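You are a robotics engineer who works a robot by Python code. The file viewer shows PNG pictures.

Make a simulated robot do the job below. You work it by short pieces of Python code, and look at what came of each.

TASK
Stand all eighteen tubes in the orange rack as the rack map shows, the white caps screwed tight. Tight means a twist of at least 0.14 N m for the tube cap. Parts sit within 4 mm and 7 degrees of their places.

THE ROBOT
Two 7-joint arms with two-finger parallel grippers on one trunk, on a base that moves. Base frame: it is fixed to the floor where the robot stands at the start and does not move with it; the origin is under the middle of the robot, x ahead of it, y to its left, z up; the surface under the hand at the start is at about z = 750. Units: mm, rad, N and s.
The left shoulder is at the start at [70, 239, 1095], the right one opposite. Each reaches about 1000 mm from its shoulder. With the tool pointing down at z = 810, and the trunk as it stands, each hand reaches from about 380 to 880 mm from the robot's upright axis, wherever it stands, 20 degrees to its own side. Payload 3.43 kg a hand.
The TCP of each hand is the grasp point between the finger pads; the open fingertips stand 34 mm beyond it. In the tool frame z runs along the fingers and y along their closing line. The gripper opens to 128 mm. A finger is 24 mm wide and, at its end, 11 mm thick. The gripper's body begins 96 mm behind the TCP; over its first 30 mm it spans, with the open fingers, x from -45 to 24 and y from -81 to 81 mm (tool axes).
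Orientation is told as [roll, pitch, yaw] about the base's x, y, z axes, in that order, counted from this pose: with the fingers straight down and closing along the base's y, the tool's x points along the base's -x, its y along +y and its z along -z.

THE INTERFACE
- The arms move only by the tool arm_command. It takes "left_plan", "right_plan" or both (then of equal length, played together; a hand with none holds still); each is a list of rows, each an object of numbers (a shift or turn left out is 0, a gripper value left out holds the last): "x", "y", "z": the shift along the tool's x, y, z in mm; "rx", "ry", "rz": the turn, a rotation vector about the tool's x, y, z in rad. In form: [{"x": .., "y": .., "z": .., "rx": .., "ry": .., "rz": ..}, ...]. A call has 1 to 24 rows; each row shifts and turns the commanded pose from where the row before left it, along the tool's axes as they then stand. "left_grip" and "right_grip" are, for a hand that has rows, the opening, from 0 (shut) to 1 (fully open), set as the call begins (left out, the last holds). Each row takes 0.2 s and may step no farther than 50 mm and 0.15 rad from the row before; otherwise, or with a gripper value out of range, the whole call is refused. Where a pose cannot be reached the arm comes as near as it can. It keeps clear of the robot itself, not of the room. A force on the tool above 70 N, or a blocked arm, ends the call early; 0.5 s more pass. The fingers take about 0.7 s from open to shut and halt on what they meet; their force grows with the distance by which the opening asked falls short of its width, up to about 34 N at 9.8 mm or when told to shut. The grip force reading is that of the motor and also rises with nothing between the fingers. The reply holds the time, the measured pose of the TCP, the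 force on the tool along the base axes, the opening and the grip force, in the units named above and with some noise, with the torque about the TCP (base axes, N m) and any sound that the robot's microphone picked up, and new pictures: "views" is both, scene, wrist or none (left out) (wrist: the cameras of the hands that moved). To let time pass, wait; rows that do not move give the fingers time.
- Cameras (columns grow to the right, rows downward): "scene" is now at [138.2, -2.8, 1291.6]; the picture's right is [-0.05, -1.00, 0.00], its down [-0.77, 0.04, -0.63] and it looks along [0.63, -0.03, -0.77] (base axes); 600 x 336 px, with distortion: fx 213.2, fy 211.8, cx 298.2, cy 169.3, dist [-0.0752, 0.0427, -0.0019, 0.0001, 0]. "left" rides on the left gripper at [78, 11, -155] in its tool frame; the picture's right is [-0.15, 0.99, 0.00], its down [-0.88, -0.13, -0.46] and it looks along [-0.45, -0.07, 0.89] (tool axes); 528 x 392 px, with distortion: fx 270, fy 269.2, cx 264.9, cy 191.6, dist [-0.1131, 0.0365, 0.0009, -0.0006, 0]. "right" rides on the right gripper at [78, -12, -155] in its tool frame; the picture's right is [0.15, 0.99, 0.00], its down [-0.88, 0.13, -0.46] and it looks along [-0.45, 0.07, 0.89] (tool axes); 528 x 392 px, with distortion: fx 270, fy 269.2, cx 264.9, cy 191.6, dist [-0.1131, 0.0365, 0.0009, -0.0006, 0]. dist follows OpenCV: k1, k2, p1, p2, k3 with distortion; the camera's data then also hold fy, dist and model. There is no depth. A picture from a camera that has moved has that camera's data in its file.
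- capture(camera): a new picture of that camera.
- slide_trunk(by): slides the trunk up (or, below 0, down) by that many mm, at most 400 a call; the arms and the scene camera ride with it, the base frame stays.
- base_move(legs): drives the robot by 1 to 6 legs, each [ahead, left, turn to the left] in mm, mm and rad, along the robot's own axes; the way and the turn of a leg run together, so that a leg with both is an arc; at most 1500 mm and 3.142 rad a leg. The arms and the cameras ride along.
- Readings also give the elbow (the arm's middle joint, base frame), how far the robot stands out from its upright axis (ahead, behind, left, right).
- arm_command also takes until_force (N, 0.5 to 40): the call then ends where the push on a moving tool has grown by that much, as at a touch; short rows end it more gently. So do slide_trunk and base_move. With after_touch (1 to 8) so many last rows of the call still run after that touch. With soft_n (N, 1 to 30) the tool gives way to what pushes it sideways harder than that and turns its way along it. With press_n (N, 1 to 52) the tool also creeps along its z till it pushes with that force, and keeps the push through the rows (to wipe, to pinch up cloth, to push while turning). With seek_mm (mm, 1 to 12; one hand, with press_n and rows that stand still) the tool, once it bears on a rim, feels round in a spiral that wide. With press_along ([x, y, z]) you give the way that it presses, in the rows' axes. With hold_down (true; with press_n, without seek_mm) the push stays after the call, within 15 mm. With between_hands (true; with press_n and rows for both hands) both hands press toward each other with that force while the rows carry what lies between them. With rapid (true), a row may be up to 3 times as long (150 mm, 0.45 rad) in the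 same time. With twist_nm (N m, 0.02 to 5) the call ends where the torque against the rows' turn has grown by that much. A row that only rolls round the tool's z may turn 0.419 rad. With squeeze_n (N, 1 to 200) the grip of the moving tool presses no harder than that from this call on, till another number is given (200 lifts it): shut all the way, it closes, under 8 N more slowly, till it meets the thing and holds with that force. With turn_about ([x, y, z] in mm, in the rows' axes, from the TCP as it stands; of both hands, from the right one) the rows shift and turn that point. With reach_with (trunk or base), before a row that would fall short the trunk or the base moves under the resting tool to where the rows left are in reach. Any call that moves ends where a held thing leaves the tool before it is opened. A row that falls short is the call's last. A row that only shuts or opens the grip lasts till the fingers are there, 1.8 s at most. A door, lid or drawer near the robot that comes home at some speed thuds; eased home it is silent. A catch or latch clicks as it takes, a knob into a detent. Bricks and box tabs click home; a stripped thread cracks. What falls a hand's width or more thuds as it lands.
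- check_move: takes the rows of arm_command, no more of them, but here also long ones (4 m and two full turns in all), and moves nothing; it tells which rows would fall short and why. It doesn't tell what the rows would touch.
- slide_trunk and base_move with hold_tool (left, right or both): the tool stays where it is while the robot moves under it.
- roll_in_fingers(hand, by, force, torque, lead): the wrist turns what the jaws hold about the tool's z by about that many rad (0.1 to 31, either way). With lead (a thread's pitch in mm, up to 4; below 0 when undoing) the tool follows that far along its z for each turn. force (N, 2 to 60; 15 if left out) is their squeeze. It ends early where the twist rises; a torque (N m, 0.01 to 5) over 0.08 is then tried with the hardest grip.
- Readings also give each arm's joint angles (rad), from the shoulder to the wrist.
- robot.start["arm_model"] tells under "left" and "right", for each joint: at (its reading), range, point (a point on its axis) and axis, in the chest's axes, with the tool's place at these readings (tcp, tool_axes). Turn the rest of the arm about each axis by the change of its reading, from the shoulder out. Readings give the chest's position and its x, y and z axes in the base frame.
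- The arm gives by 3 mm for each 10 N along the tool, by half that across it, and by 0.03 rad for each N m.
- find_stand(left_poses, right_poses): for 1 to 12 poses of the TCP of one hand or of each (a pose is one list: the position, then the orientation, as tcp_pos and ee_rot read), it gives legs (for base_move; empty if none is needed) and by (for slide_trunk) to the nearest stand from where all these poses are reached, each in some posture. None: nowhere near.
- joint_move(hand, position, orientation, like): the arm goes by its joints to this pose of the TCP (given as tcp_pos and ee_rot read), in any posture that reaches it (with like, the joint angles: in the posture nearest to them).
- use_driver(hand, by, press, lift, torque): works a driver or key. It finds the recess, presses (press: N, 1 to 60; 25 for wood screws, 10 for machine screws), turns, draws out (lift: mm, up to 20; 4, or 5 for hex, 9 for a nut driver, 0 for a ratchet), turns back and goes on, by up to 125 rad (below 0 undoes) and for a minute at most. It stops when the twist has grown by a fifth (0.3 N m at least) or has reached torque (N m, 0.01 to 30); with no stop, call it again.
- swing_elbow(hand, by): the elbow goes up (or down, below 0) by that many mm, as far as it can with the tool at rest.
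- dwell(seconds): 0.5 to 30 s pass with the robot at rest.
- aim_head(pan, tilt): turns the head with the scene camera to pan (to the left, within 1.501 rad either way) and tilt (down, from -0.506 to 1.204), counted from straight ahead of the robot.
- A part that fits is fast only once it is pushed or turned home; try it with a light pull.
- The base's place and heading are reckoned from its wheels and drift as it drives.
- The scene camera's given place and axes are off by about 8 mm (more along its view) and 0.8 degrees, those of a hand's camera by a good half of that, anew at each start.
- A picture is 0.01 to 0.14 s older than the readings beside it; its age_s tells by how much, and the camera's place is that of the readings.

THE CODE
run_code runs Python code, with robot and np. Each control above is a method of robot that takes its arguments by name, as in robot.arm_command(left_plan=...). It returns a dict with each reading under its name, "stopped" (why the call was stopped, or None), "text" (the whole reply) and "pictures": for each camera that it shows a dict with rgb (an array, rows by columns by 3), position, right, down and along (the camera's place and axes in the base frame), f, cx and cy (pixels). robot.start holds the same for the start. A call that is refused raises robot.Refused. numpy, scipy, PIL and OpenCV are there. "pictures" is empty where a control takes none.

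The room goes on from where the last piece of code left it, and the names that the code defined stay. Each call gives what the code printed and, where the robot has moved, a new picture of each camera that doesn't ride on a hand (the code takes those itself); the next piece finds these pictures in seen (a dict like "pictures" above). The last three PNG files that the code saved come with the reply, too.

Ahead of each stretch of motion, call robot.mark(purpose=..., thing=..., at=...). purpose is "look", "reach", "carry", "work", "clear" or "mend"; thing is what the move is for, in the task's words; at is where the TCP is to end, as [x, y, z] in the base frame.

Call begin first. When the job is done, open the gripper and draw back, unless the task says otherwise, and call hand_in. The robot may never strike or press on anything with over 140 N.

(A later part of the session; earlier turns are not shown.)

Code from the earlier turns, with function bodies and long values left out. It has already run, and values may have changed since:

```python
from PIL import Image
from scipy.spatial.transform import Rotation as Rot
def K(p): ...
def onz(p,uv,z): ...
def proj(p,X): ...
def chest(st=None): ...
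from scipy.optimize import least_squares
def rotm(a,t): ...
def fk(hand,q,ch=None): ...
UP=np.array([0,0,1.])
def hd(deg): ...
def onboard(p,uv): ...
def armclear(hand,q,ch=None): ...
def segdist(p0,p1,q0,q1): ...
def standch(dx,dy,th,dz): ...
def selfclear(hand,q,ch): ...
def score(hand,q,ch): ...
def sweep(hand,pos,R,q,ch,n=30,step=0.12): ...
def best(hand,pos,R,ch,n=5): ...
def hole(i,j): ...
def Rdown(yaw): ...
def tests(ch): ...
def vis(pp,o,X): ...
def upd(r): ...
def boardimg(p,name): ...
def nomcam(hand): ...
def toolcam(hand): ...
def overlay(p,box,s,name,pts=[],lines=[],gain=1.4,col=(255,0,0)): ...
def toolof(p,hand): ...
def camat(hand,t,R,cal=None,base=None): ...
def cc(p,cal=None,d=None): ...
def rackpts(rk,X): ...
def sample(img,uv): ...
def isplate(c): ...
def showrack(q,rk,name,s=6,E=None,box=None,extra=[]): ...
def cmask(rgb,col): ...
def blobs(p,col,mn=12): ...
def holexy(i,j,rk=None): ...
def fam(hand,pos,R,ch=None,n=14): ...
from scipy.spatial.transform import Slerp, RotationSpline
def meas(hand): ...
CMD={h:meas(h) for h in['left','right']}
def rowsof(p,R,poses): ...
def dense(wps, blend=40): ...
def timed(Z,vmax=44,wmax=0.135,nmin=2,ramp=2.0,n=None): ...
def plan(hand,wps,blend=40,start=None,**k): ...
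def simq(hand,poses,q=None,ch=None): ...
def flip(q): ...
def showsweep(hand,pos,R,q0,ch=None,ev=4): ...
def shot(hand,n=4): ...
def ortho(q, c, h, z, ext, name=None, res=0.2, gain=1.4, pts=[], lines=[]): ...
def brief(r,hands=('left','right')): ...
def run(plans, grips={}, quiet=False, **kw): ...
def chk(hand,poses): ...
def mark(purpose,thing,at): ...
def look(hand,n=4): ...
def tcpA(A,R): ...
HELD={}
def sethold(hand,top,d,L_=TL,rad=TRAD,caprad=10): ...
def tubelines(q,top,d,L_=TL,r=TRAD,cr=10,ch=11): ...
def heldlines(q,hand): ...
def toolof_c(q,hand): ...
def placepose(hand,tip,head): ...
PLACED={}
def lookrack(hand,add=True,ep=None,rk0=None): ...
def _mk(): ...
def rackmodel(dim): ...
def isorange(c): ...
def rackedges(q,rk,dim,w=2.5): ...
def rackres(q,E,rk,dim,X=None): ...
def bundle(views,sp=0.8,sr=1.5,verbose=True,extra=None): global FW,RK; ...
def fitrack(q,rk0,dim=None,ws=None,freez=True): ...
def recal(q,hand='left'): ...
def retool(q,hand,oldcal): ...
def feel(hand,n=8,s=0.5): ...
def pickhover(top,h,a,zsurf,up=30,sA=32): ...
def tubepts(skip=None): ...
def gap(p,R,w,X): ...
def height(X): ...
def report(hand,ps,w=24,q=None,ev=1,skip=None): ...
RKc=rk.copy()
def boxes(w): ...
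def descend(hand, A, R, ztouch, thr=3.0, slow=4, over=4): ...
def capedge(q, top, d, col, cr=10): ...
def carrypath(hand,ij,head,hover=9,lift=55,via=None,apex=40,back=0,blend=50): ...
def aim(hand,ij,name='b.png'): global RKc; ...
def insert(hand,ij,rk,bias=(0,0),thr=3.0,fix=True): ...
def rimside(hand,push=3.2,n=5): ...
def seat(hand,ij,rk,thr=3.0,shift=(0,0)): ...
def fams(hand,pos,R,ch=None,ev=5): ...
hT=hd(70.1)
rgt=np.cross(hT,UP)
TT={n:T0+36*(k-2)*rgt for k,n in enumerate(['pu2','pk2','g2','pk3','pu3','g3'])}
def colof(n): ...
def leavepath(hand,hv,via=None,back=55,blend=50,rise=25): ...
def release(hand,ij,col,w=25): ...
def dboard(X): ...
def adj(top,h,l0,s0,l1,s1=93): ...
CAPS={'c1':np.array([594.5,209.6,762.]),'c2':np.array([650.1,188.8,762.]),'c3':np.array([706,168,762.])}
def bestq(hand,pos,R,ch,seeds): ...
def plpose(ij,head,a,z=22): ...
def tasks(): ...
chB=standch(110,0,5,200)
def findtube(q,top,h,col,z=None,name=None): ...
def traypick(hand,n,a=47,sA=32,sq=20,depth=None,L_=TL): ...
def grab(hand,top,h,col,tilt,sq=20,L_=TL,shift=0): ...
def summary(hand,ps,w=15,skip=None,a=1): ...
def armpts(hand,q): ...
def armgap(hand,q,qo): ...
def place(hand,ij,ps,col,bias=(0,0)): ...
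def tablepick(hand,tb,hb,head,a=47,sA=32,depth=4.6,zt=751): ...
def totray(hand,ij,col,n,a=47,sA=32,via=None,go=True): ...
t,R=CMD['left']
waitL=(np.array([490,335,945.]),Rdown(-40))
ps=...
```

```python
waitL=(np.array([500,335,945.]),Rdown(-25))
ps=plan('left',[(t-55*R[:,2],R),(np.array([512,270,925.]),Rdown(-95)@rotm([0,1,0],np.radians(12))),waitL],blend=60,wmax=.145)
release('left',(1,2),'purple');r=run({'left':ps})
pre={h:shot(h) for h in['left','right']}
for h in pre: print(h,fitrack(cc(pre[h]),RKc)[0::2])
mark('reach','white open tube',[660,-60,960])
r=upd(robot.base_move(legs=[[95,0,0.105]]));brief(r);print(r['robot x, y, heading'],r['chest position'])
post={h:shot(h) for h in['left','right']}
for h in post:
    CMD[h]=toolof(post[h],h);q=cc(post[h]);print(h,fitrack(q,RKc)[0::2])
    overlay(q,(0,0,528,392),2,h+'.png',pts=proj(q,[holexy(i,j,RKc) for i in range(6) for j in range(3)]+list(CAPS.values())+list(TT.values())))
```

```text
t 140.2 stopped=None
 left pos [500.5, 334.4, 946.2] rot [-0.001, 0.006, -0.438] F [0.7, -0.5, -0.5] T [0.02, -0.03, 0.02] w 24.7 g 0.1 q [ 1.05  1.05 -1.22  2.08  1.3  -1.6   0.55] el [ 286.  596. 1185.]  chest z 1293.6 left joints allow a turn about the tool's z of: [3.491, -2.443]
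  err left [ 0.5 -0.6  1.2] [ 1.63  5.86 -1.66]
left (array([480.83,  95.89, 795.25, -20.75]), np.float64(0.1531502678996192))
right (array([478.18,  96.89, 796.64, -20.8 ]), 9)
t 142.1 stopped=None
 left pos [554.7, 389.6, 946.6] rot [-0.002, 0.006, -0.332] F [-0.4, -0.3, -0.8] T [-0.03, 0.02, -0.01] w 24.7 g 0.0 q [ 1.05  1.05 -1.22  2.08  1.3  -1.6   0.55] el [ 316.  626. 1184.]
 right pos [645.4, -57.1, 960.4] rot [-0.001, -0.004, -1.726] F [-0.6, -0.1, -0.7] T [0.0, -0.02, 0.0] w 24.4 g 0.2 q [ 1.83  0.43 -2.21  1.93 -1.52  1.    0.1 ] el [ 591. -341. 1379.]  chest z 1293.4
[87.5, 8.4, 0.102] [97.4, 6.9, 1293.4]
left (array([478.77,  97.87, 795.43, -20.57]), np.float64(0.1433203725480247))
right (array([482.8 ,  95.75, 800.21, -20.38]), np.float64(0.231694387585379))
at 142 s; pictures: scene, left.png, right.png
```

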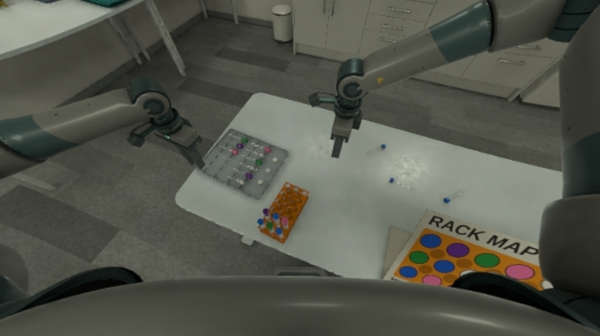

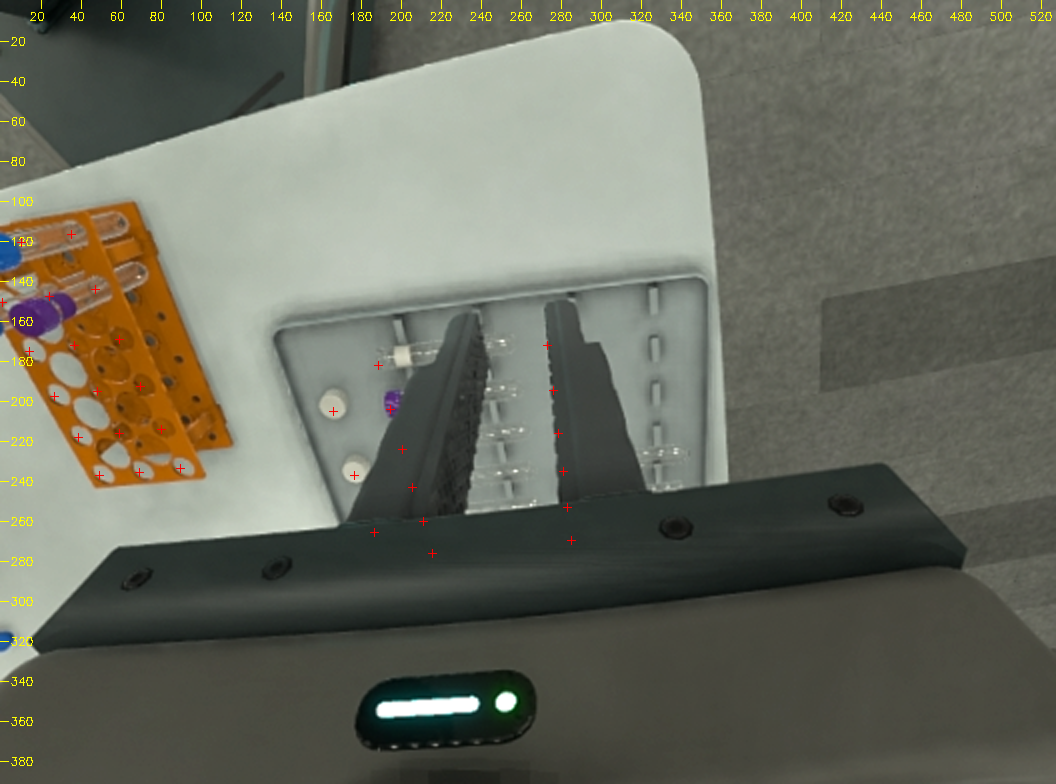

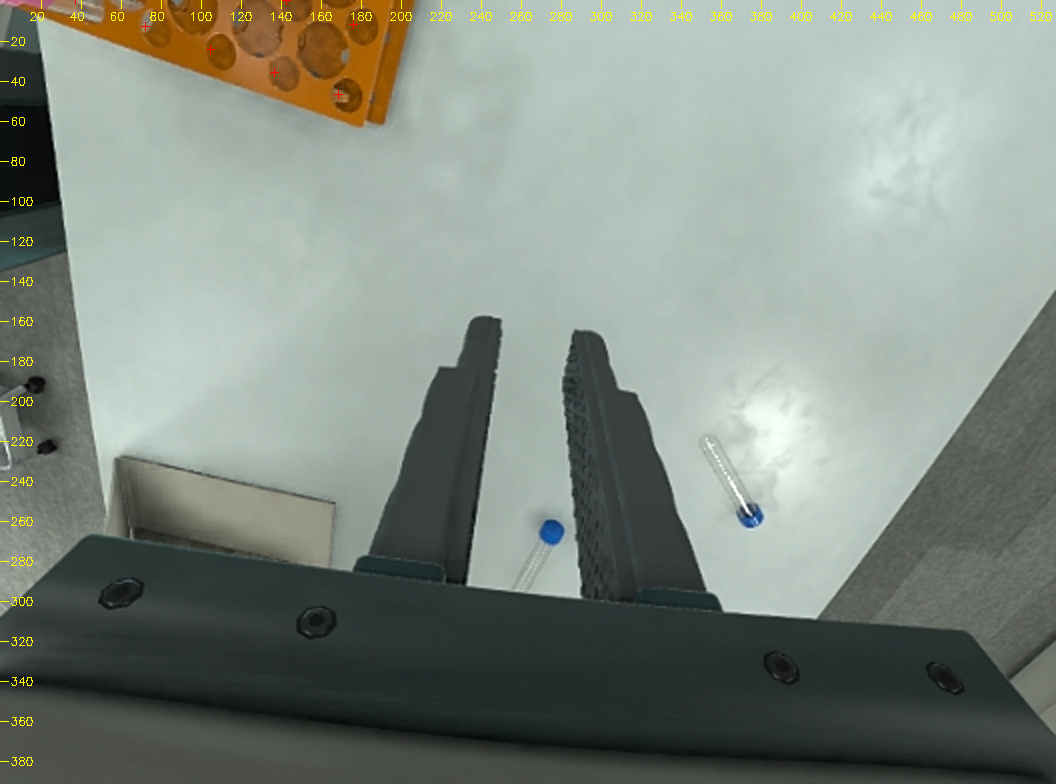

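```python
dfr=np.array([-1.0,1.5,0])
for D in(TT,CAPS):
    for k in D:D[k]=D[k]+dfr
RKc=np.array([478.5,97.3,796.2,-20.6])
hv=pickhover(TT['w1'],hT,47,752,32,50)
t,R=CMD['right'];sl=Slerp([0,1],Rot.from_matrix([R,hv[1]]))
ps=plan('right',[(np.array([600,230,890.]),sl([.8]).as_matrix()[0]),hv],blend=60)
summary('right',ps+[(hv[0]-[0,0,30],hv[1])],25);report('right',ps,w=25,ev=3);print(chk('right',ps+[(hv[0]-[0,0,30],hv[1])])['text'])
```

```text
12 rows; min fingZ -18@11 bodyZ 54@11 body-tube 45@11 fing-tube 119@11 tipZ 999@1 held-tube 999@1 board 92@11 self 244@11 other 57@9 IK True [ 1.13  0.02 -1.96  1.5  -2.67  0.61  0.98]
 0 [646. -46. 957.] over: fing 172 body 302; tubes: body 199 fing 199  [ 1.8  0.4 -2.2  1.9 -1.5  1.   0.1] board 225 self 309
 3 [627.  69. 929.] over: fing 142 body 212; tubes: body 199 fing 171  [ 1.7  0.3 -2.1  1.9 -1.8  0.8  0.4] board 227 self 294
 6 [606. 196. 898.] over: fing  90 body 161; tubes: body 123 fing 135  [ 1.5  0.2 -2.   1.8 -2.2  0.7  0.8] board 186 self 272
 9 [592. 287. 825.] over: fing  19 body  93; tubes: body  68 fing 121  [ 1.2  0.  -2.   1.6 -2.6  0.7  1. ] board 111 self 248
10 [591. 295. 817.] over: fing  11 body  84; tubes: body  64 fing 121  [ 1.2  0.  -1.9  1.6 -2.6  0.7  1. ] board 104 self 246
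every row is in reach
at 142 s; pictures: scene
```

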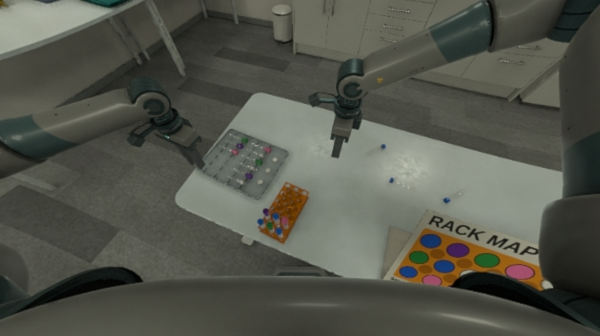

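```python
mark('reach','white open tube',hv[0]);r=run({'right':ps})
q25=look('right');tp=findtube(q25,TT['w1'],hT,'white',name='a.png')
ortho(q25,TT['w1'],hT,760,(-25,55,-60,45),'b.png',res=.1,gain=1.3)
```

```text
t 144.9 stopped=None
 right pos [589.6, 294.0, 815.4] rot [0.0, 0.748, -1.919] F [0.7, 0.3, 0.0] T [0.01, 0.01, 0.02] w 24.4 g 0.0 q [ 1.16  0.04 -1.92  1.58 -2.64  0.68  0.96] el [ 576. -172. 1113.]  chest z 1293.2 right joints allow a turn about the tool's z of: [2.967, -4.538]
  err right [-1.17 -0.5  -1.21] [-2.34  0.85 -0.88]
label far edge 27.5 centre -1.5 width 15.2 ds 0.0
at 145 s; pictures: scene, a.png, b.png
```

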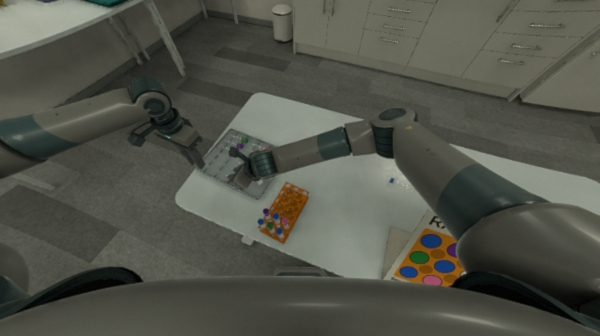

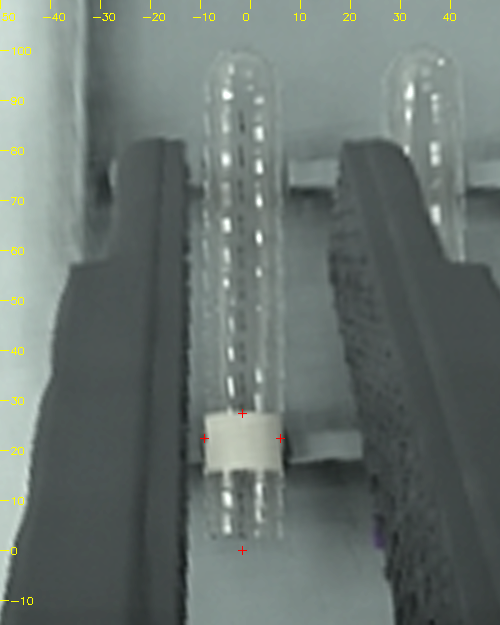

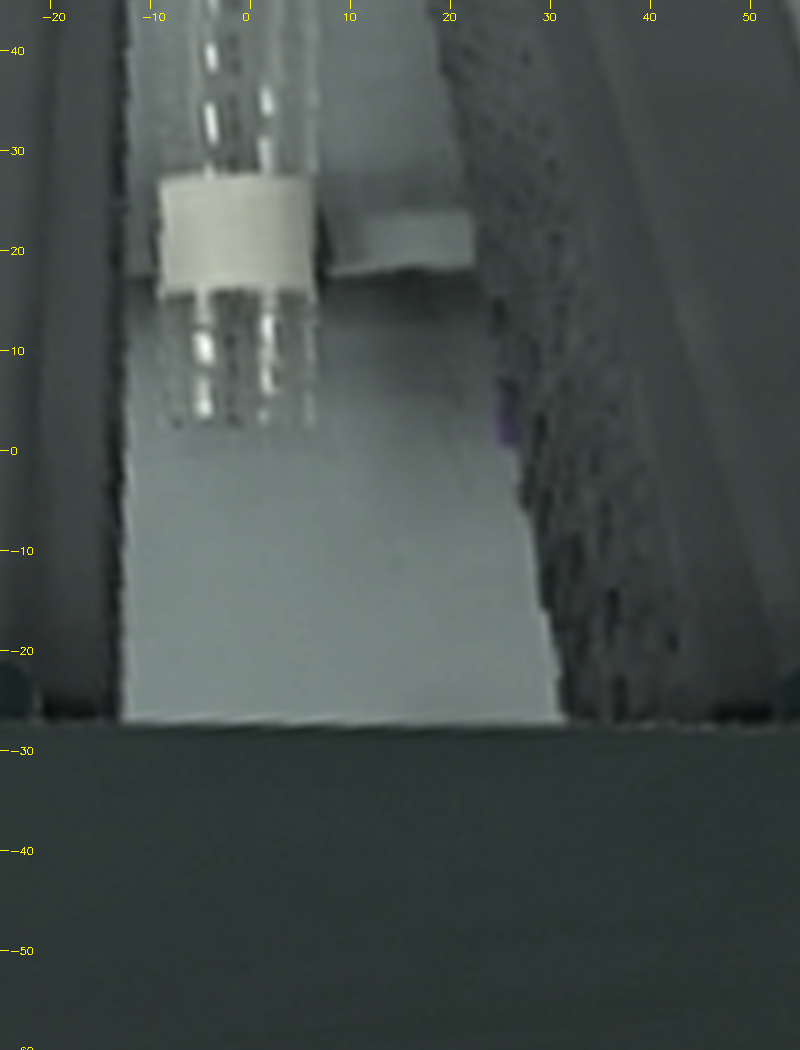

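```python
q=traypick('right','w1',sA=50,sq=30,depth=5.3)
if q is not None:
    ps=carrypath('right',(2,1),115,apex=50,lift=60,via=[(0.5,(570,150,905))]);summary('right',ps);report('right',ps,w=15,ev=2);print(chk('right',ps)['text'])
```

```text
label far edge 27.5 centre -1.5 width 15.2 ds 0.0
t 148.0 stopped=stopped in row 12 (right hand): the force on the tool changed by as much as was asked; the commanded pose now lies on the row's line, as far along as the tool got
 right pos [588.4, 297.4, 786.6] rot [0.0, 0.748, -1.921] F [0.3, 0.4, 0.8] T [-0.01, -0.02, -0.05] w 24.4 g 0.1 q [ 1.11  0.02 -1.93  1.52 -2.68  0.64  0.96] el [ 558. -166. 1093.]  chest z 1293.6 right joints allow a turn about the tool's z of: [2.967, -4.538] stopped in row 12 (right hand): the force on the tool changed by as much as was asked; the commanded pose now lies on the row's line, as far along as the tool got
  err right [0. 0. 0.] [0. 0. 0.]
A [593.48 311.31 753.96]
label far edge 27.3 centre 0.2 width 15.4 ds -0.3
A cam [594.66 309.7  754.11] off 0.21
width 14.4 23.7 [1.1, 0.4, 0.7]
{'top': array([-44.82,   0.  ,  -4.44]), 'd': array([0.73, 0.  , 0.68]), 'L': 100, 'r': 7.4, 'cr': 10, 'tip': array([28.34,  0.  , 63.74]), 'a': np.float64(47.01802211133114)} sA 50.688583631179505 depth 5.299992325087974
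23 rows; min fingZ 24@1 bodyZ 96@1 body-tube 73@1 fing-tube 10@22 tipZ 9@22 held-tube 16@22 board 19@22 self 205@22 other 49@1 IK True [ 0.88  0.6  -1.48  2.02 -1.71  0.85  2.44]
 0 [589. 295. 797.] over: fing  -7 body  64; tubes: body  52 fing 121 | tip  -1, 164  [ 1.1  0.  -1.9  1.5 -2.7  0.6  1. ] board 93 self 245
 2 [588. 282. 852.] over: fing  45 body 116; tubes: body  89 fing 131 | tip  50, 146  [ 1.2  0.1 -1.9  1.7 -2.5  0.7  1. ] board 111 self 246
 4 [584. 253. 864.] over: fing  53 body 143; tubes: body 100 fing 131 | tip  56, 119  [ 1.2  0.1 -1.8  1.7 -2.4  0.8  1.1] board 106 self 250
 6 [580. 223. 876.] over: fing  63 body 110; tubes: body 115 fing 129 | tip  62,  96  [ 1.2  0.2 -1.8  1.8 -2.3  0.9  1.3] board 102 self 257
 8 [576. 194. 887.] over: fing  74 body 124; tubes: body 131 fing 122 | tip  68,  83  [ 1.2  0.3 -1.7  1.8 -2.1  0.9  1.4] board 99 self 260
10 [572. 164. 899.] over: fing  87 body 141; tubes: body 147 fing 111 | tip  74,  81  [ 1.2  0.3 -1.6  1.9 -2.   1.   1.5] board 98 self 263
12 [560. 140. 907.] over: fing  93 body 156; tubes: body 147 fing  92 | tip  76,  81  [ 1.2  0.4 -1.6  1.9 -1.9  1.   1.7] board 94 self 263
14 [540. 121. 910.] over: fing  72 body 185; tubes: body 146 fing  71 | tip  76,  73  [ 1.1  0.4 -1.6  2.  -1.8  1.   1.9] board 85 self 258
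16 [520. 102. 913.] over: fing  76 body 182; tubes: body 152 fing  60 | tip  52,  61  [ 1.1  0.5 -1.5  2.  -1.8  1.   2. ] board 74 self 244
18 [499.  83. 916.] over: fing  82 body 177; tubes: body 159 fing  51 | tip  54,  49  [ 1.   0.6 -1.5  2.1 -1.7  1.   2.2] board 62 self 227
20 [480.  69. 908.] over: fing  78 body 184; tubes: body 155 fing  37 | tip  47,  28  [ 1.   0.6 -1.5  2.1 -1.7  0.9  2.4] board 44 self 209
22 [474.  79. 869.] over: fing  41 body 141; tubes: body 120 fing  10 | tip   9,  16  [ 0.9  0.6 -1.5  2.  -1.7  0.8  2.4] board 19 self 205
every row is in reach
at 149 s; pictures: scene, a.png
```

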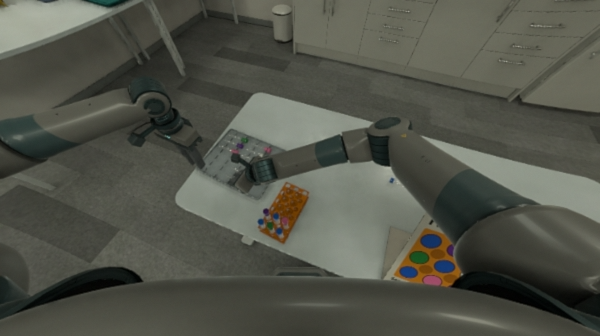

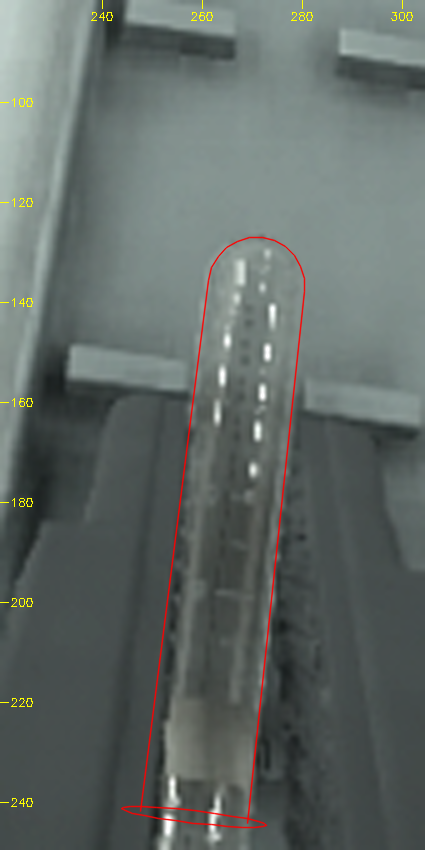

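```python
def swung(hand,q,by,ch=None):
    ch=ch or chest();p_,R_,pts,_=fk(hand,q,ch);sw=sweep(hand,p_,R_,q,ch,25,0.1)
    return min(sw,key=lambda x:abs(fk(hand,x,ch)[2][3][2]-pts[3][2]-by))
t,R=CMD['right'];lift=plan('right',[(t+[0,0,70],R)],nmin=4)
q1=simq('right',lift)[-1][0]
hp=placepose('right',holexy(2,1,RKc)+[0,0,9],115);sl=Slerp([0,1],Rot.from_matrix([R,hp[1]]))
wps=[(np.array([570,150,905.]),sl([.5]).as_matrix()[0]),(hp[0]+[0,0,50]-15*hd(115),sl([.95]).as_matrix()[0]),hp]
ps=plan('right',wps,blend=50,start=lift[-1])
for by in(60,90,120):
    q2=swung('right',q1,by);qs=simq('right',ps+[(hp[0]-[0,0,35],hp[1])],q2);print(by,q2.round(2),qs[-1][0].round(2),min(armclear('right',x,chest())[0] for x,_ in qs))
```

```text
60 [ 1.38 -0.03 -2.1   1.64 -2.66  0.61  1.25] [ 1.1   0.57 -1.84  1.95 -1.62  0.54  2.4 ] 55.954393068245466
90 [ 1.47 -0.09 -2.22  1.64 -2.74  0.55  1.48] [ 1.29  0.5  -2.11  1.95 -1.51  0.32  2.4 ] 88.01320850732421
120 [ 1.53 -0.14 -2.31  1.64 -2.83  0.52  1.67] [ 1.42  0.41 -2.31  1.95 -1.29  0.14  2.26] 108.76873569254653
at 149 s; pictures: none, as the robot has not moved
```

```python
mark('carry','white open tube',hp[0]-[0,0,34])
r=run({'right':lift},quiet=True)
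r=upd(robot.swing_elbow(hand='right',by=90));brief(r,['right'])
CMD['right']=meas('right')
ps=plan('right',wps,blend=50);o=summary('right',ps+[(hp[0]-[0,0,35],hp[1])])
if o[:,6].min()>55:
    r=run({'right':ps});q26,rk=aim('right',(2,1))
```

```text
t 151.5 stopped=None
 right pos [587.9, 295.2, 855.4] rot [0.001, 0.747, -1.922] F [-0.4, 0.4, -0.3] T [0.02, -0.01, 0.0] w 14.4 g 23.9 q [ 1.48 -0.09 -2.22  1.67 -2.75  0.58  1.5 ] el [ 600. -122. 1234.]  chest z 1290.1
23 rows; min fingZ 6@22 bodyZ 106@22 body-tube 94@1 fing-tube 10@21 tipZ -26@22 held-tube 16@21 board 89@22 self 205@21 other 48@1 IK True [ 1.31  0.5  -2.13  1.95 -1.5   0.31  2.4 ]
t 156.5 stopped=None
 right pos [474.1, 78.5, 869.7] rot [-0.005, -0.824, 2.013] F [-0.3, -0.4, 0.2] T [0.02, -0.01, 0.03] w 14.4 g 23.9 q [ 1.23  0.57 -1.93  2.02 -1.61  0.49  2.48] el [ 555. -396. 1155.]  chest z 1294.3 right joints allow a turn about the tool's z of: [0.524, -5.411]
  err right [ 0.09 -0.07  0.31] [ 4.51 -1.64  2.21]
rack [479.17  97.47 794.97 -20.32] d [ 0.67  0.17 -1.23  0.28] 151 0.14 | axis-hole [ 0.77 -1.95] tip above 9.2 lean mrad [2.79 4.18]
at 156 s; pictures: scene, b.png
```

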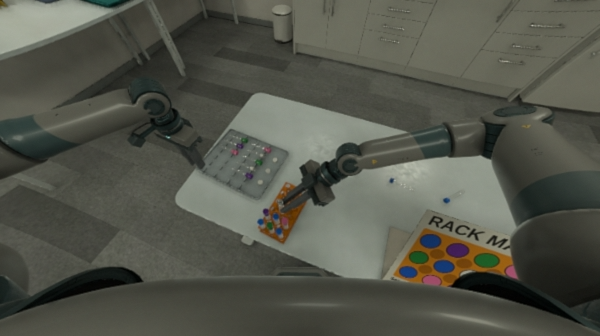

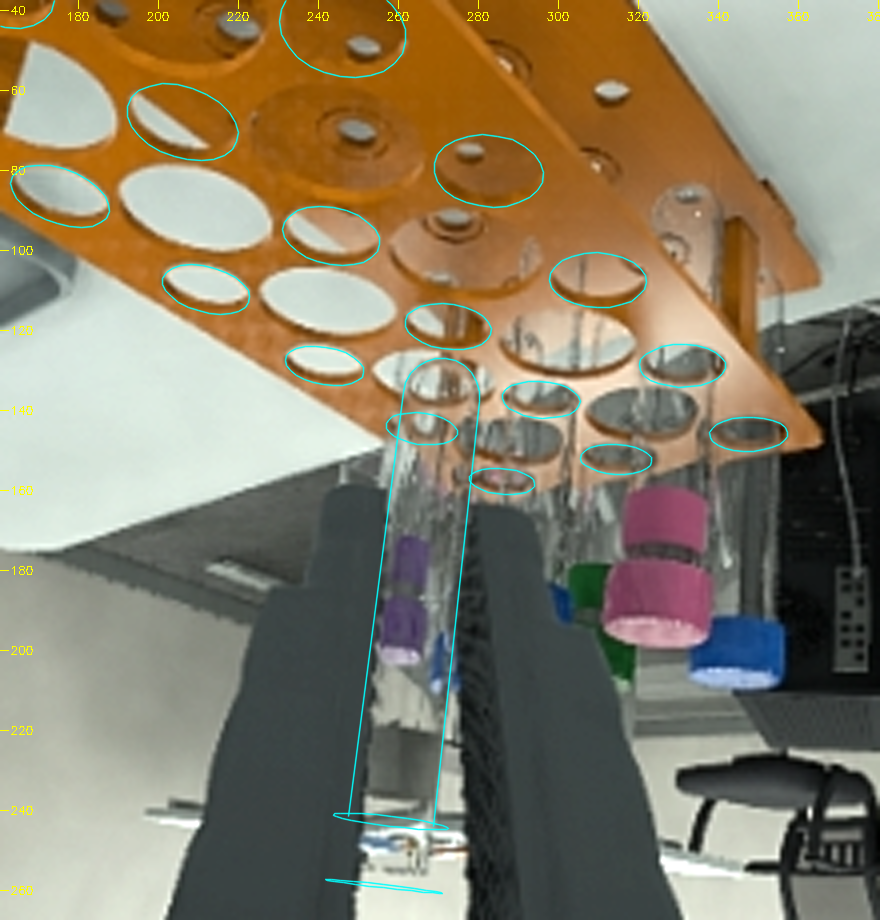

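```python
def insert_part(hand,ij,rk,depth=25,bias=(0,0)):
    t,R=CMD[hand];H_=HELD[hand];d=R@H_['d'];tip=t+R@H_['tip'];hx=holexy(*ij,rk)+[bias[0],bias[1],0]
    R2=R
    if np.hypot(d[0],d[1])>0.012:R2=Rot.from_rotvec(np.cross(d,-UP)*0.8).as_matrix()@R
    h0=tip[2]-hx[2]
    zs=list(np.linspace(h0,-1,max(3,int(np.ceil((h0+1)/3.5)))+1)[1:])+[-4,-7,-10.5,-15,-19.5,-depth+2,-depth]
    r=run({hand:[(hx+[0,0,z]-R2@H_['tip'],R2) for z in zs]},until_force=3,quiet=True);return r
print(armclear('right',simq('right',[(CMD['right'][0]-[0,0,34],CMD['right'][1])])[0][0],chest()))
r=insert_part('right',(2,1),rk);brief(r,['right'])
q27,rk=aim('right',(2,1))
qLw=look('left');print(onz(qLw,[(165.5,200.5),(177,233.5)],762),CAPS)
ortho(qLw,CAPS['c1'],hT,762,(-40,80,-40,60),'a.png',res=.15)
```

```text
(np.float64(68.086696435233), np.float64(94.1064566107442))
t 158.2 stopped=stopped in row 6 (right hand): the force on the tool changed by as much as was asked; the commanded pose now lies on the row's line, as far along as the tool got
 right pos [475.2, 81.3, 855.8] rot [-0.003, -0.824, 2.013] F [0.7, 0.8, 0.7] T [0.04, 0.02, 0.04] w 14.4 g 23.3 q [ 1.22  0.56 -1.94  2.   -1.6   0.47  2.46] el [ 559. -388. 1147.]  chest z 1293.2 right joints allow a turn about the tool's z of: [0.524, -5.411] stopped in row 6 (right hand): the force on the tool changed by as much as was asked; the commanded pose now lies on the row's line, as far along as the tool got
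t 158.2 stopped=stopped in row 6 (right hand): the force on the tool changed by as much as was asked; the commanded pose now lies on the row's line, as far along as the tool got
 right pos [475.2, 81.3, 855.8] rot [-0.003, -0.824, 2.013] F [0.7, 0.8, 0.7] T [0.04, 0.02, 0.04] w 14.4 g 23.3 q [ 1.22  0.56 -1.94  2.   -1.6   0.47  2.46] el [ 559. -388. 1147.]  chest z 1293.2 right joints allow a turn about the tool's z of: [0.524, -5.411] stopped in row 6 (right hand): the force on the tool changed by as much as was asked; the commanded pose now lies on the row's line, as far along as the tool got
rack [479.16  97.74 795.66 -20.43] d [-0.01  0.27  0.7  -0.11] 150 0.17 | axis-hole [1.13 0.12] tip above -5.6 lean mrad [-0.81  4.58]
[[588.51 213.2  762.  ]
 [644.64 193.43 762.  ]] {'c1': array([593.5, 211.1, 762. ]), 'c2': array([649.1, 190.3, 762. ]), 'c3': array([705. , 169.5, 762. ])}
at 158 s; pictures: scene, b.png, a.png
```

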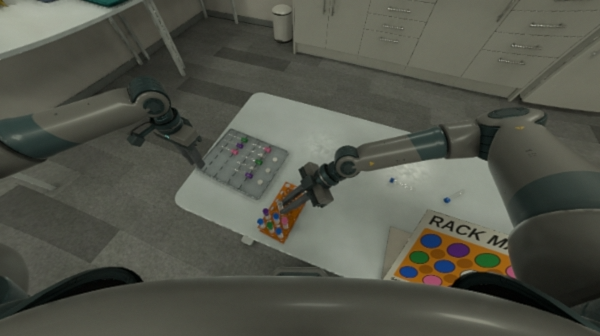

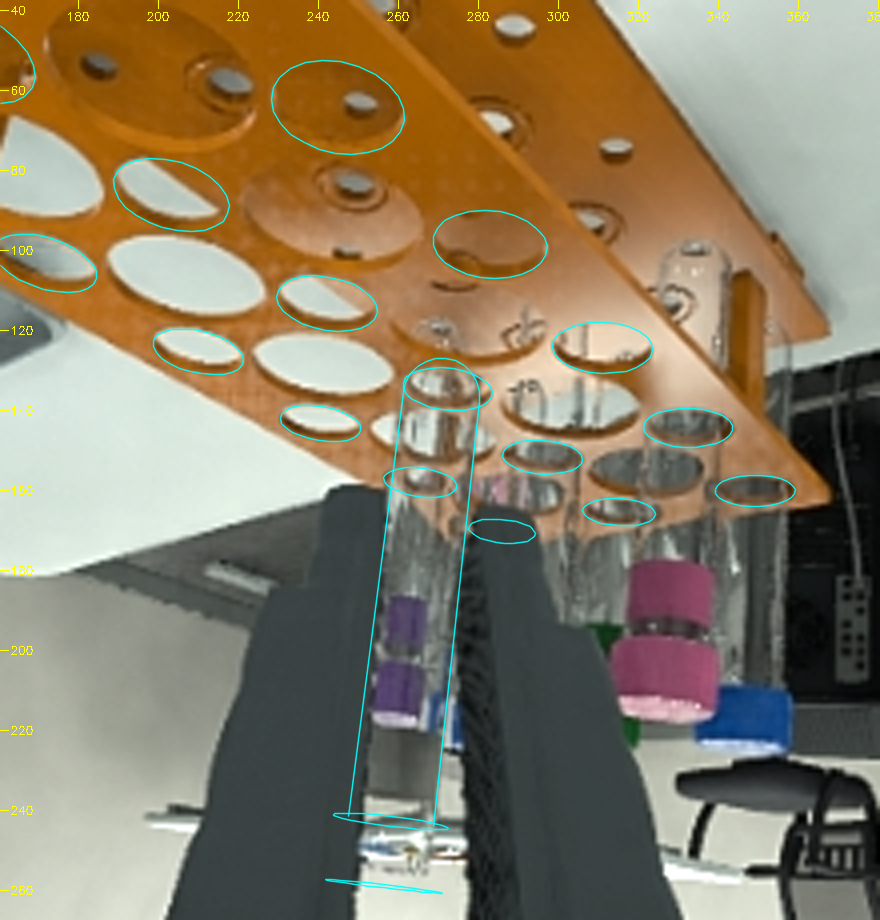

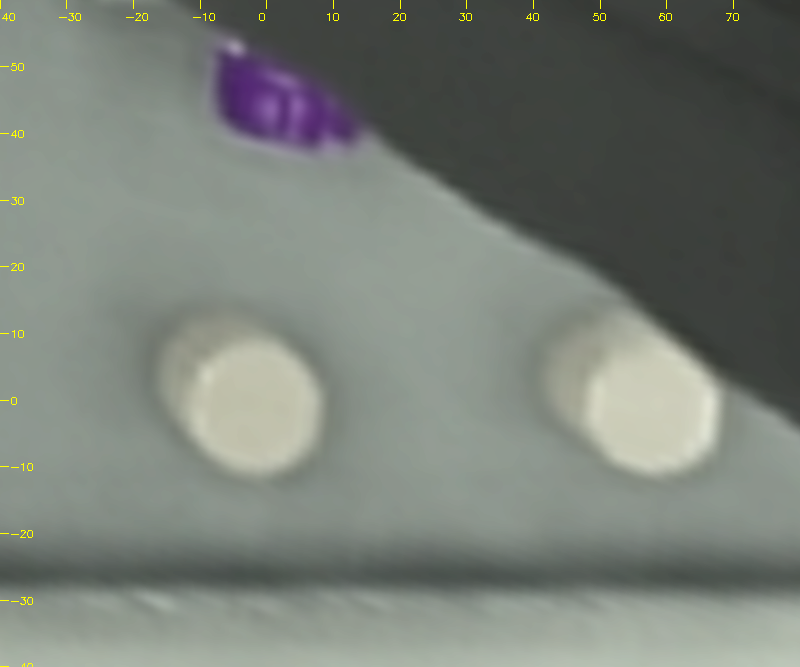

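```python
def recentre(hand,ij,rk,depth=None,extra=(0,0),gain=1.0):
    t,R=CMD[hand];H_=HELD[hand];d=R@H_['d'];tip=t+R@H_['tip'];hx=holexy(*ij,rk);cr=tip+d*(hx[2]-tip[2])/d[2]
    sh=np.r_[-(cr-hx)[:2]*gain+extra,0];z0=tip[2]-hx[2]
    zs=[z0+1.2,z0+1.0,z0-1,z0-3.5]
    zs+=list(np.linspace(zs[-1],-depth,max(2,int(np.ceil((zs[-1]+depth)/4.5)))+1)[1:]) if depth else list(np.linspace(zs[-1],-38.5,7)[1:])+list(np.arange(-40,-49,-1.3))
    return run({hand:[(t+sh+[0,0,z-z0],R) for z in zs]},until_force=3,quiet=True)
mark('mend','white open tube',CMD['right'][0]-[0,0,20])
r=recentre('right',(2,1),rk,25);brief(r,['right'])
q27,rk=aim('right',(2,1))
```

```text
err right [-2.23  1.34  2.67] [-0.65 -1.2  -1.71]
t 160.2 stopped=None
 right pos [472.6, 80.1, 837.4] rot [-0.003, -0.824, 2.013] F [-0.7, 0.0, 0.4] T [-0.02, 0.01, -0.04] w 14.4 g 23.8 q [ 1.18  0.55 -1.95  1.96 -1.6   0.46  2.42] el [ 556. -384. 1135.]  chest z 1293.3 right joints allow a turn about the tool's z of: [3.316, -5.411]
rack [478.72  98.99 796.15 -20.29] d [-0.44  1.25  0.49  0.15] 150 0.18 | axis-hole [-0.21 -0.2 ] tip above -23.7 lean mrad [0.94 6.14]
at 160 s; pictures: scene, b.png
```

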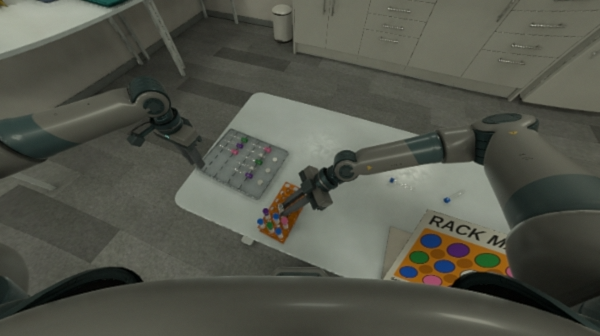

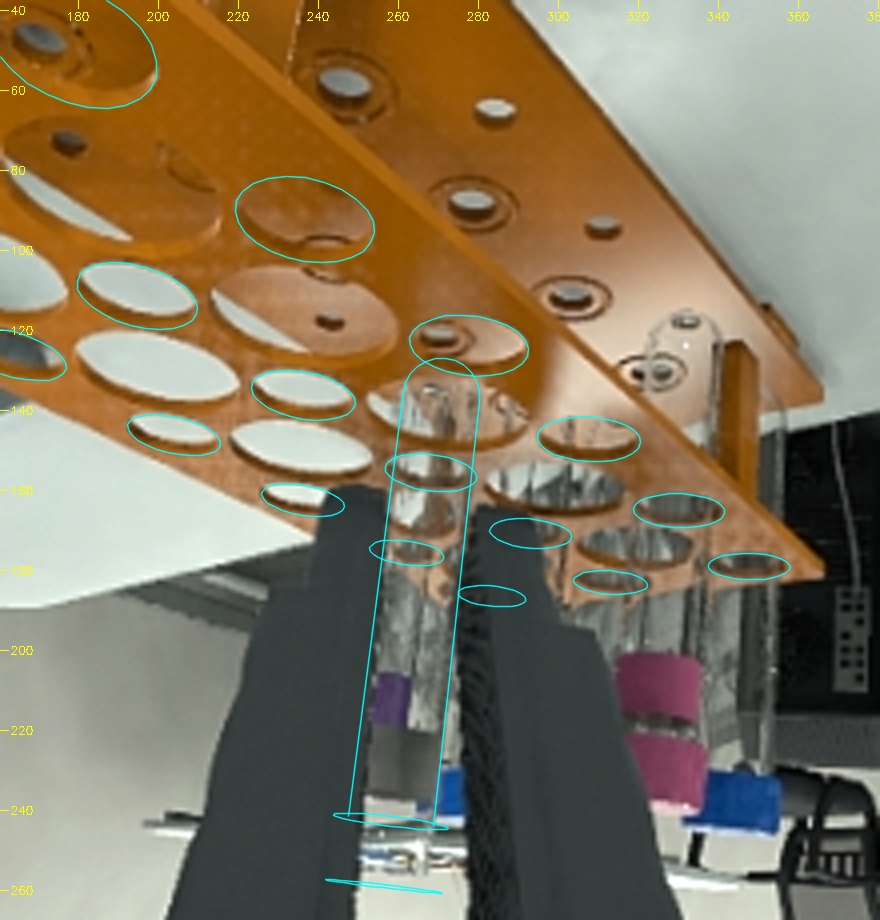

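```python
CAPS['c1']=np.array([591.6,210.9,762.]);CAPS['c2']=np.array([647.8,190.6,762.]);CAPS['c3']=np.array([704,170.3,762.])
def capreach(n,via=None,yaw=70):
    hv=(CAPS[n]+[0,0,34+22],Rdown(yaw));t,R=CMD['left'];sl=Slerp([0,1],Rot.from_matrix([R,hv[1]]))
    return plan('left',(via or [])+[(hv[0]+[-5,20,50],sl([.9]).as_matrix()[0]),hv],blend=50,wmax=.145)
ps=capreach('c1');o=summary('left',ps+[(ps[-1][0]-[0,0,30],ps[-1][1])],32);print(chk('left',ps)['text'])
if o[:,6:].min()>30:
    mark('reach','white cap',ps[-1][0]-[0,0,30]);r=run({'left':ps},{'left':32})
    q28=look('left');overlay(q28,(0,0,528,392),2,'a.png');ortho(q28,CAPS['c1'],hT,762,(-30,30,-30,30),'b.png',res=.1)
```

```text
14 rows; min fingZ -18@13 bodyZ 111@13 body-tube 95@13 fing-tube 119@12 tipZ 999@1 held-tube 999@1 board 402@12 self 233@6 other 44@13 IK True [ 0.78  0.57 -1.22  1.81  0.92 -1.6   2.23]
every row is in reach
t 163.4 stopped=None
 left pos [591.6, 210.6, 820.2] rot [-0.002, -0.003, 1.225] F [-1.1, -0.3, -1.2] T [0.02, -0.06, -0.02] w 31.7 g 0.0 q [ 0.8   0.58 -1.18  1.88  0.94 -1.68  2.26] el [ 393.  484. 1042.]  chest z 1293.2 left joints allow a turn about the tool's z of: [5.585, -1.047]
  err left [ 0.  -0.3  2.2] [ 2.14 -2.9   3.27]
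at 163 s; pictures: scene, a.png, b.png
```

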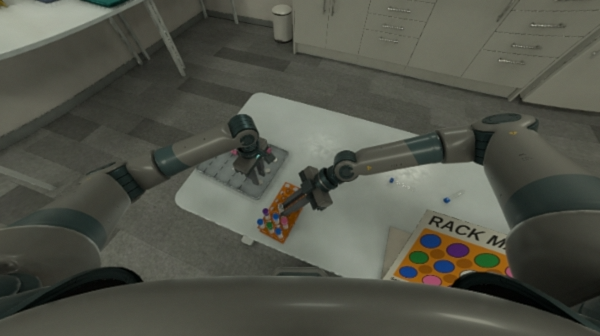

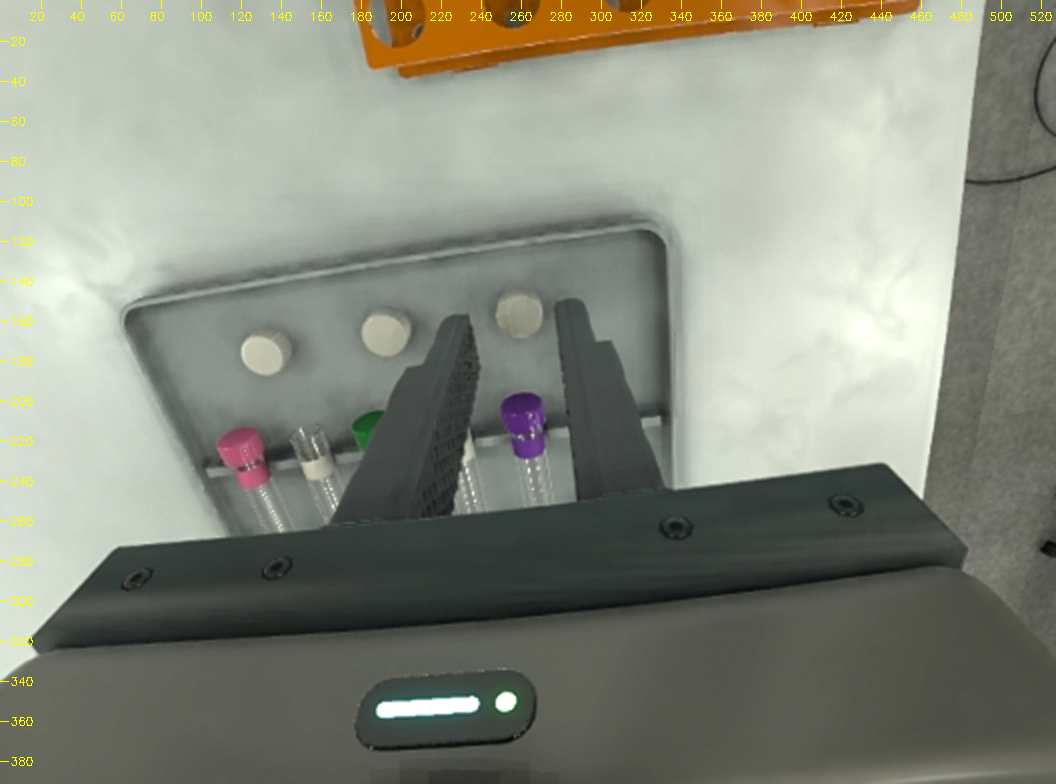

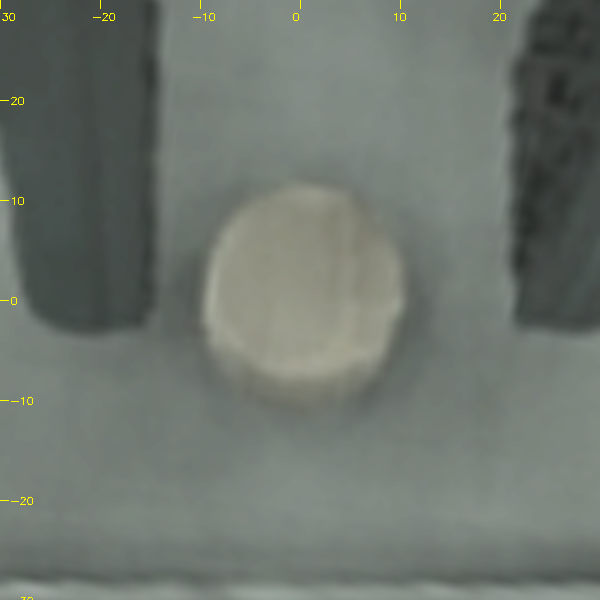

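```python
def capfit(q,c,angs=range(-70,71,10),h=None,free=False,name=None):
    # top-face silhouette on the side away from the camera; c = centre guess (3D), returns centre at that height
    v=c-q['position'];h=np.r_[v[:2],0]/np.linalg.norm(v[:2]);rg=np.cross(h,UP);c=c.copy();rad=9.8
    for it in range(2):
        pts=[]
        for a in np.radians(list(angs)):
            n=np.cos(a)*h+np.sin(a)*rg;r_=np.arange(6,14,.1);col=sample(q['rgb'],proj(q,c+r_[:,None]*n));f=col[:,0]+1.5*(col[:,0]-col[:,2])
            g=f[:-8]-f[8:];k=np.argmax(g)
            if g[k]>6 and 0<k<len(g)-1:pts.append(c+r_[k+4]*n)
        pts=np.array(pts)
        r=least_squares(lambda x:np.r_[np.linalg.norm(pts[:,:2]-x[:2],axis=1)-x[2],(x[2]-9.8)*(0.01 if free else 30)],np.r_[c[:2],9.8],loss='soft_l1',f_scale=.2);c[:2]=r.x[:2]
    print('cap',c,'r',round(r.x[2],2),len(pts),np.abs(r.fun).mean().round(2))
    if name:ortho(q,c,h,c[2],(-22,22,-22,22),name,res=.1,pts=[((p-c)@rg,(p-c)@h) for p in pts]+[(0,0)])
    return c
c=capfit(q28,CAPS['c1']+0.5*rgt+1.8*hT,range(-90,91,10),free=True)
c=capfit(q28,c)
Rd=Rdown(70);r=descend('left',c+Rd@[-11.35,0,0],Rd,754.5,over=5)
q29=look('left');t,R=CMD['left'];tipz=(t+R@[0,0,34])[2];print('tip z',tipz)
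c=capfit(q29,np.r_[c[:2],tipz+8.3],name='b.png');print('in tool',R.T@(c-t))
```

```text
cap [592.57 212.24 762.  ] r 9.77 19 0.17
cap [592.47 212.24 762.  ] r 9.8 15 0.19
t 166.4 stopped=stopped in row 13 (left hand): the force on the tool changed by as much as was asked; the commanded pose now lies on the row's line, as far along as the tool got
 left pos [591.5, 210.8, 788.5] rot [0.0, 0.0, 1.225] F [-0.3, 0.7, 0.3] T [-0.01, -0.03, 0.0] w 31.6 g 0.0 q [ 0.77  0.57 -1.21  1.82  0.9  -1.61  2.23] el [ 386.  480. 1032.]  chest z 1293.8 left joints allow a turn about the tool's z of: [5.585, -1.222] stopped in row 13 (left hand): the force on the tool changed by as much as was asked; the commanded pose now lies on the row's line, as far along as the tool got
  err left [0. 0. 0.] [0. 0. 0.]
A [595.35 221.48 754.5 ]
tip z 753.0516375407575
cap [592.22 212.11 761.35] r 9.8 15 0.14
in tool [-1.03  0.38 25.7 ]
at 166 s; pictures: scene, b.png
```

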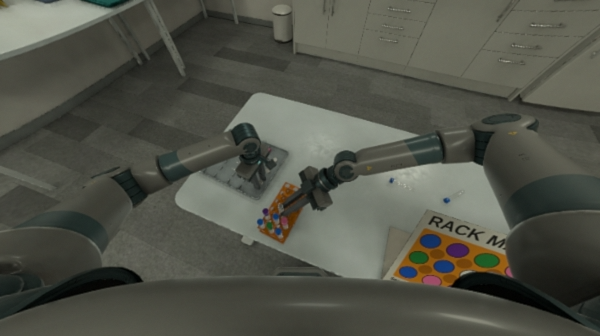

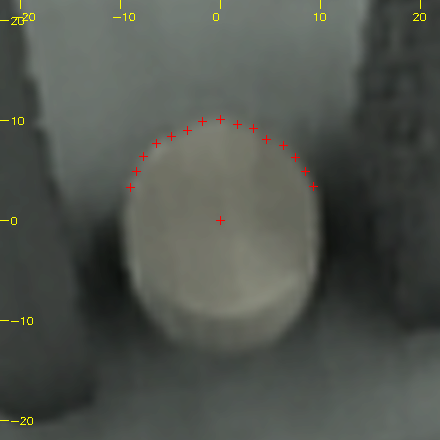

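```python
e=R.T@(c-t)
r=run({'left':[(t+R@[e[0],e[1],-0.4],R)]*3},{'left':0},squeeze_n=30)
q30=look('left');t,R=CMD['left'];tipz=(t+R@[0,0,34])[2]
c=capfit(q30,np.r_[c[:2],tipz+7.8],range(-50,51,10),name='b.png');CAPT=R.T@(c-t);print('in tool',CAPT)
tR,RR=CMD['right'];mouth=tR+RR@(HELD['right']['top']+2.3*HELD['right']['d']);print('mouth',mouth,holexy(2,1,RKc))
```

```text
t 167.1 stopped=None
 left pos [590.9, 212.1, 788.2] rot [0.0, 0.0, 1.225] F [0.0, -0.6, -0.3] T [0.04, 0.01, 0.0] w 19.2 g 28.1 q [ 0.77  0.57 -1.21  1.82  0.91 -1.61  2.23] el [ 387.  485. 1032.]  chest z 1293.8 left joints allow a turn about the tool's z of: [5.585, -1.222]
  err left [-1.22 -0.05  0.75] [1.49 4.12 2.72]
cap [593.53 213.51 761.04] r 9.8 7 0.33
in tool [-1.62 -0.08 26.2 ]
mouth [462.38 104.27 870.19] [462.66 104.93 796.15]
at 167 s; pictures: scene, b.png
```

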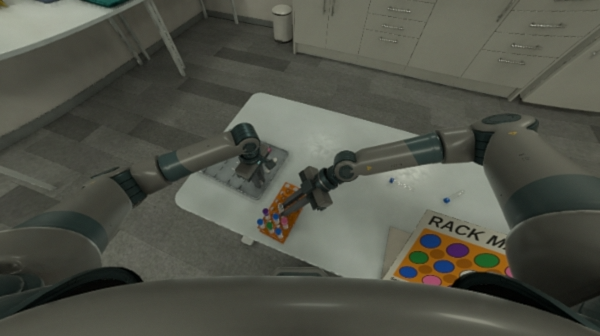

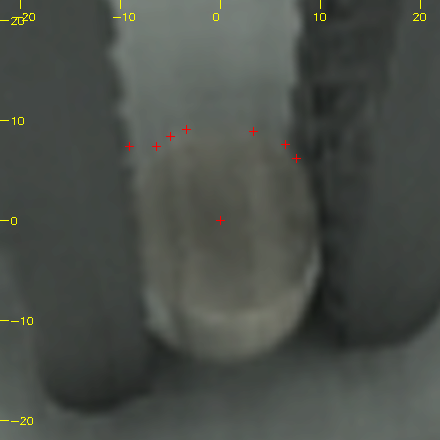

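```python
def intool(q,hand):
    tc=camat(hand,np.zeros(3),np.eye(3),None,q);return tc
def capring(c,r=9.8):
    a=np.linspace(0,2*np.pi,37);return np.array(c)+r*np.c_[np.cos(a),np.sin(a),0*a]
q30=cc(shot('left',10))
ims=[]
for q_,cc_ in[(q29,(-1.24,.38,26.2)),(q30,(-1.2,0,26.6))]:
    tc=intool(q_,'left');ims.append(overlay(q_,(235,150,280,200),14,'b.png',lines=[proj(tc,capring(cc_)),proj(tc,capring(np.array(cc_)+[0,0,10.3]))],gain=2.2))
Image.fromarray(np.hstack(ims)).save('b.png')
```

```text
at 167 s; pictures: b.png
```

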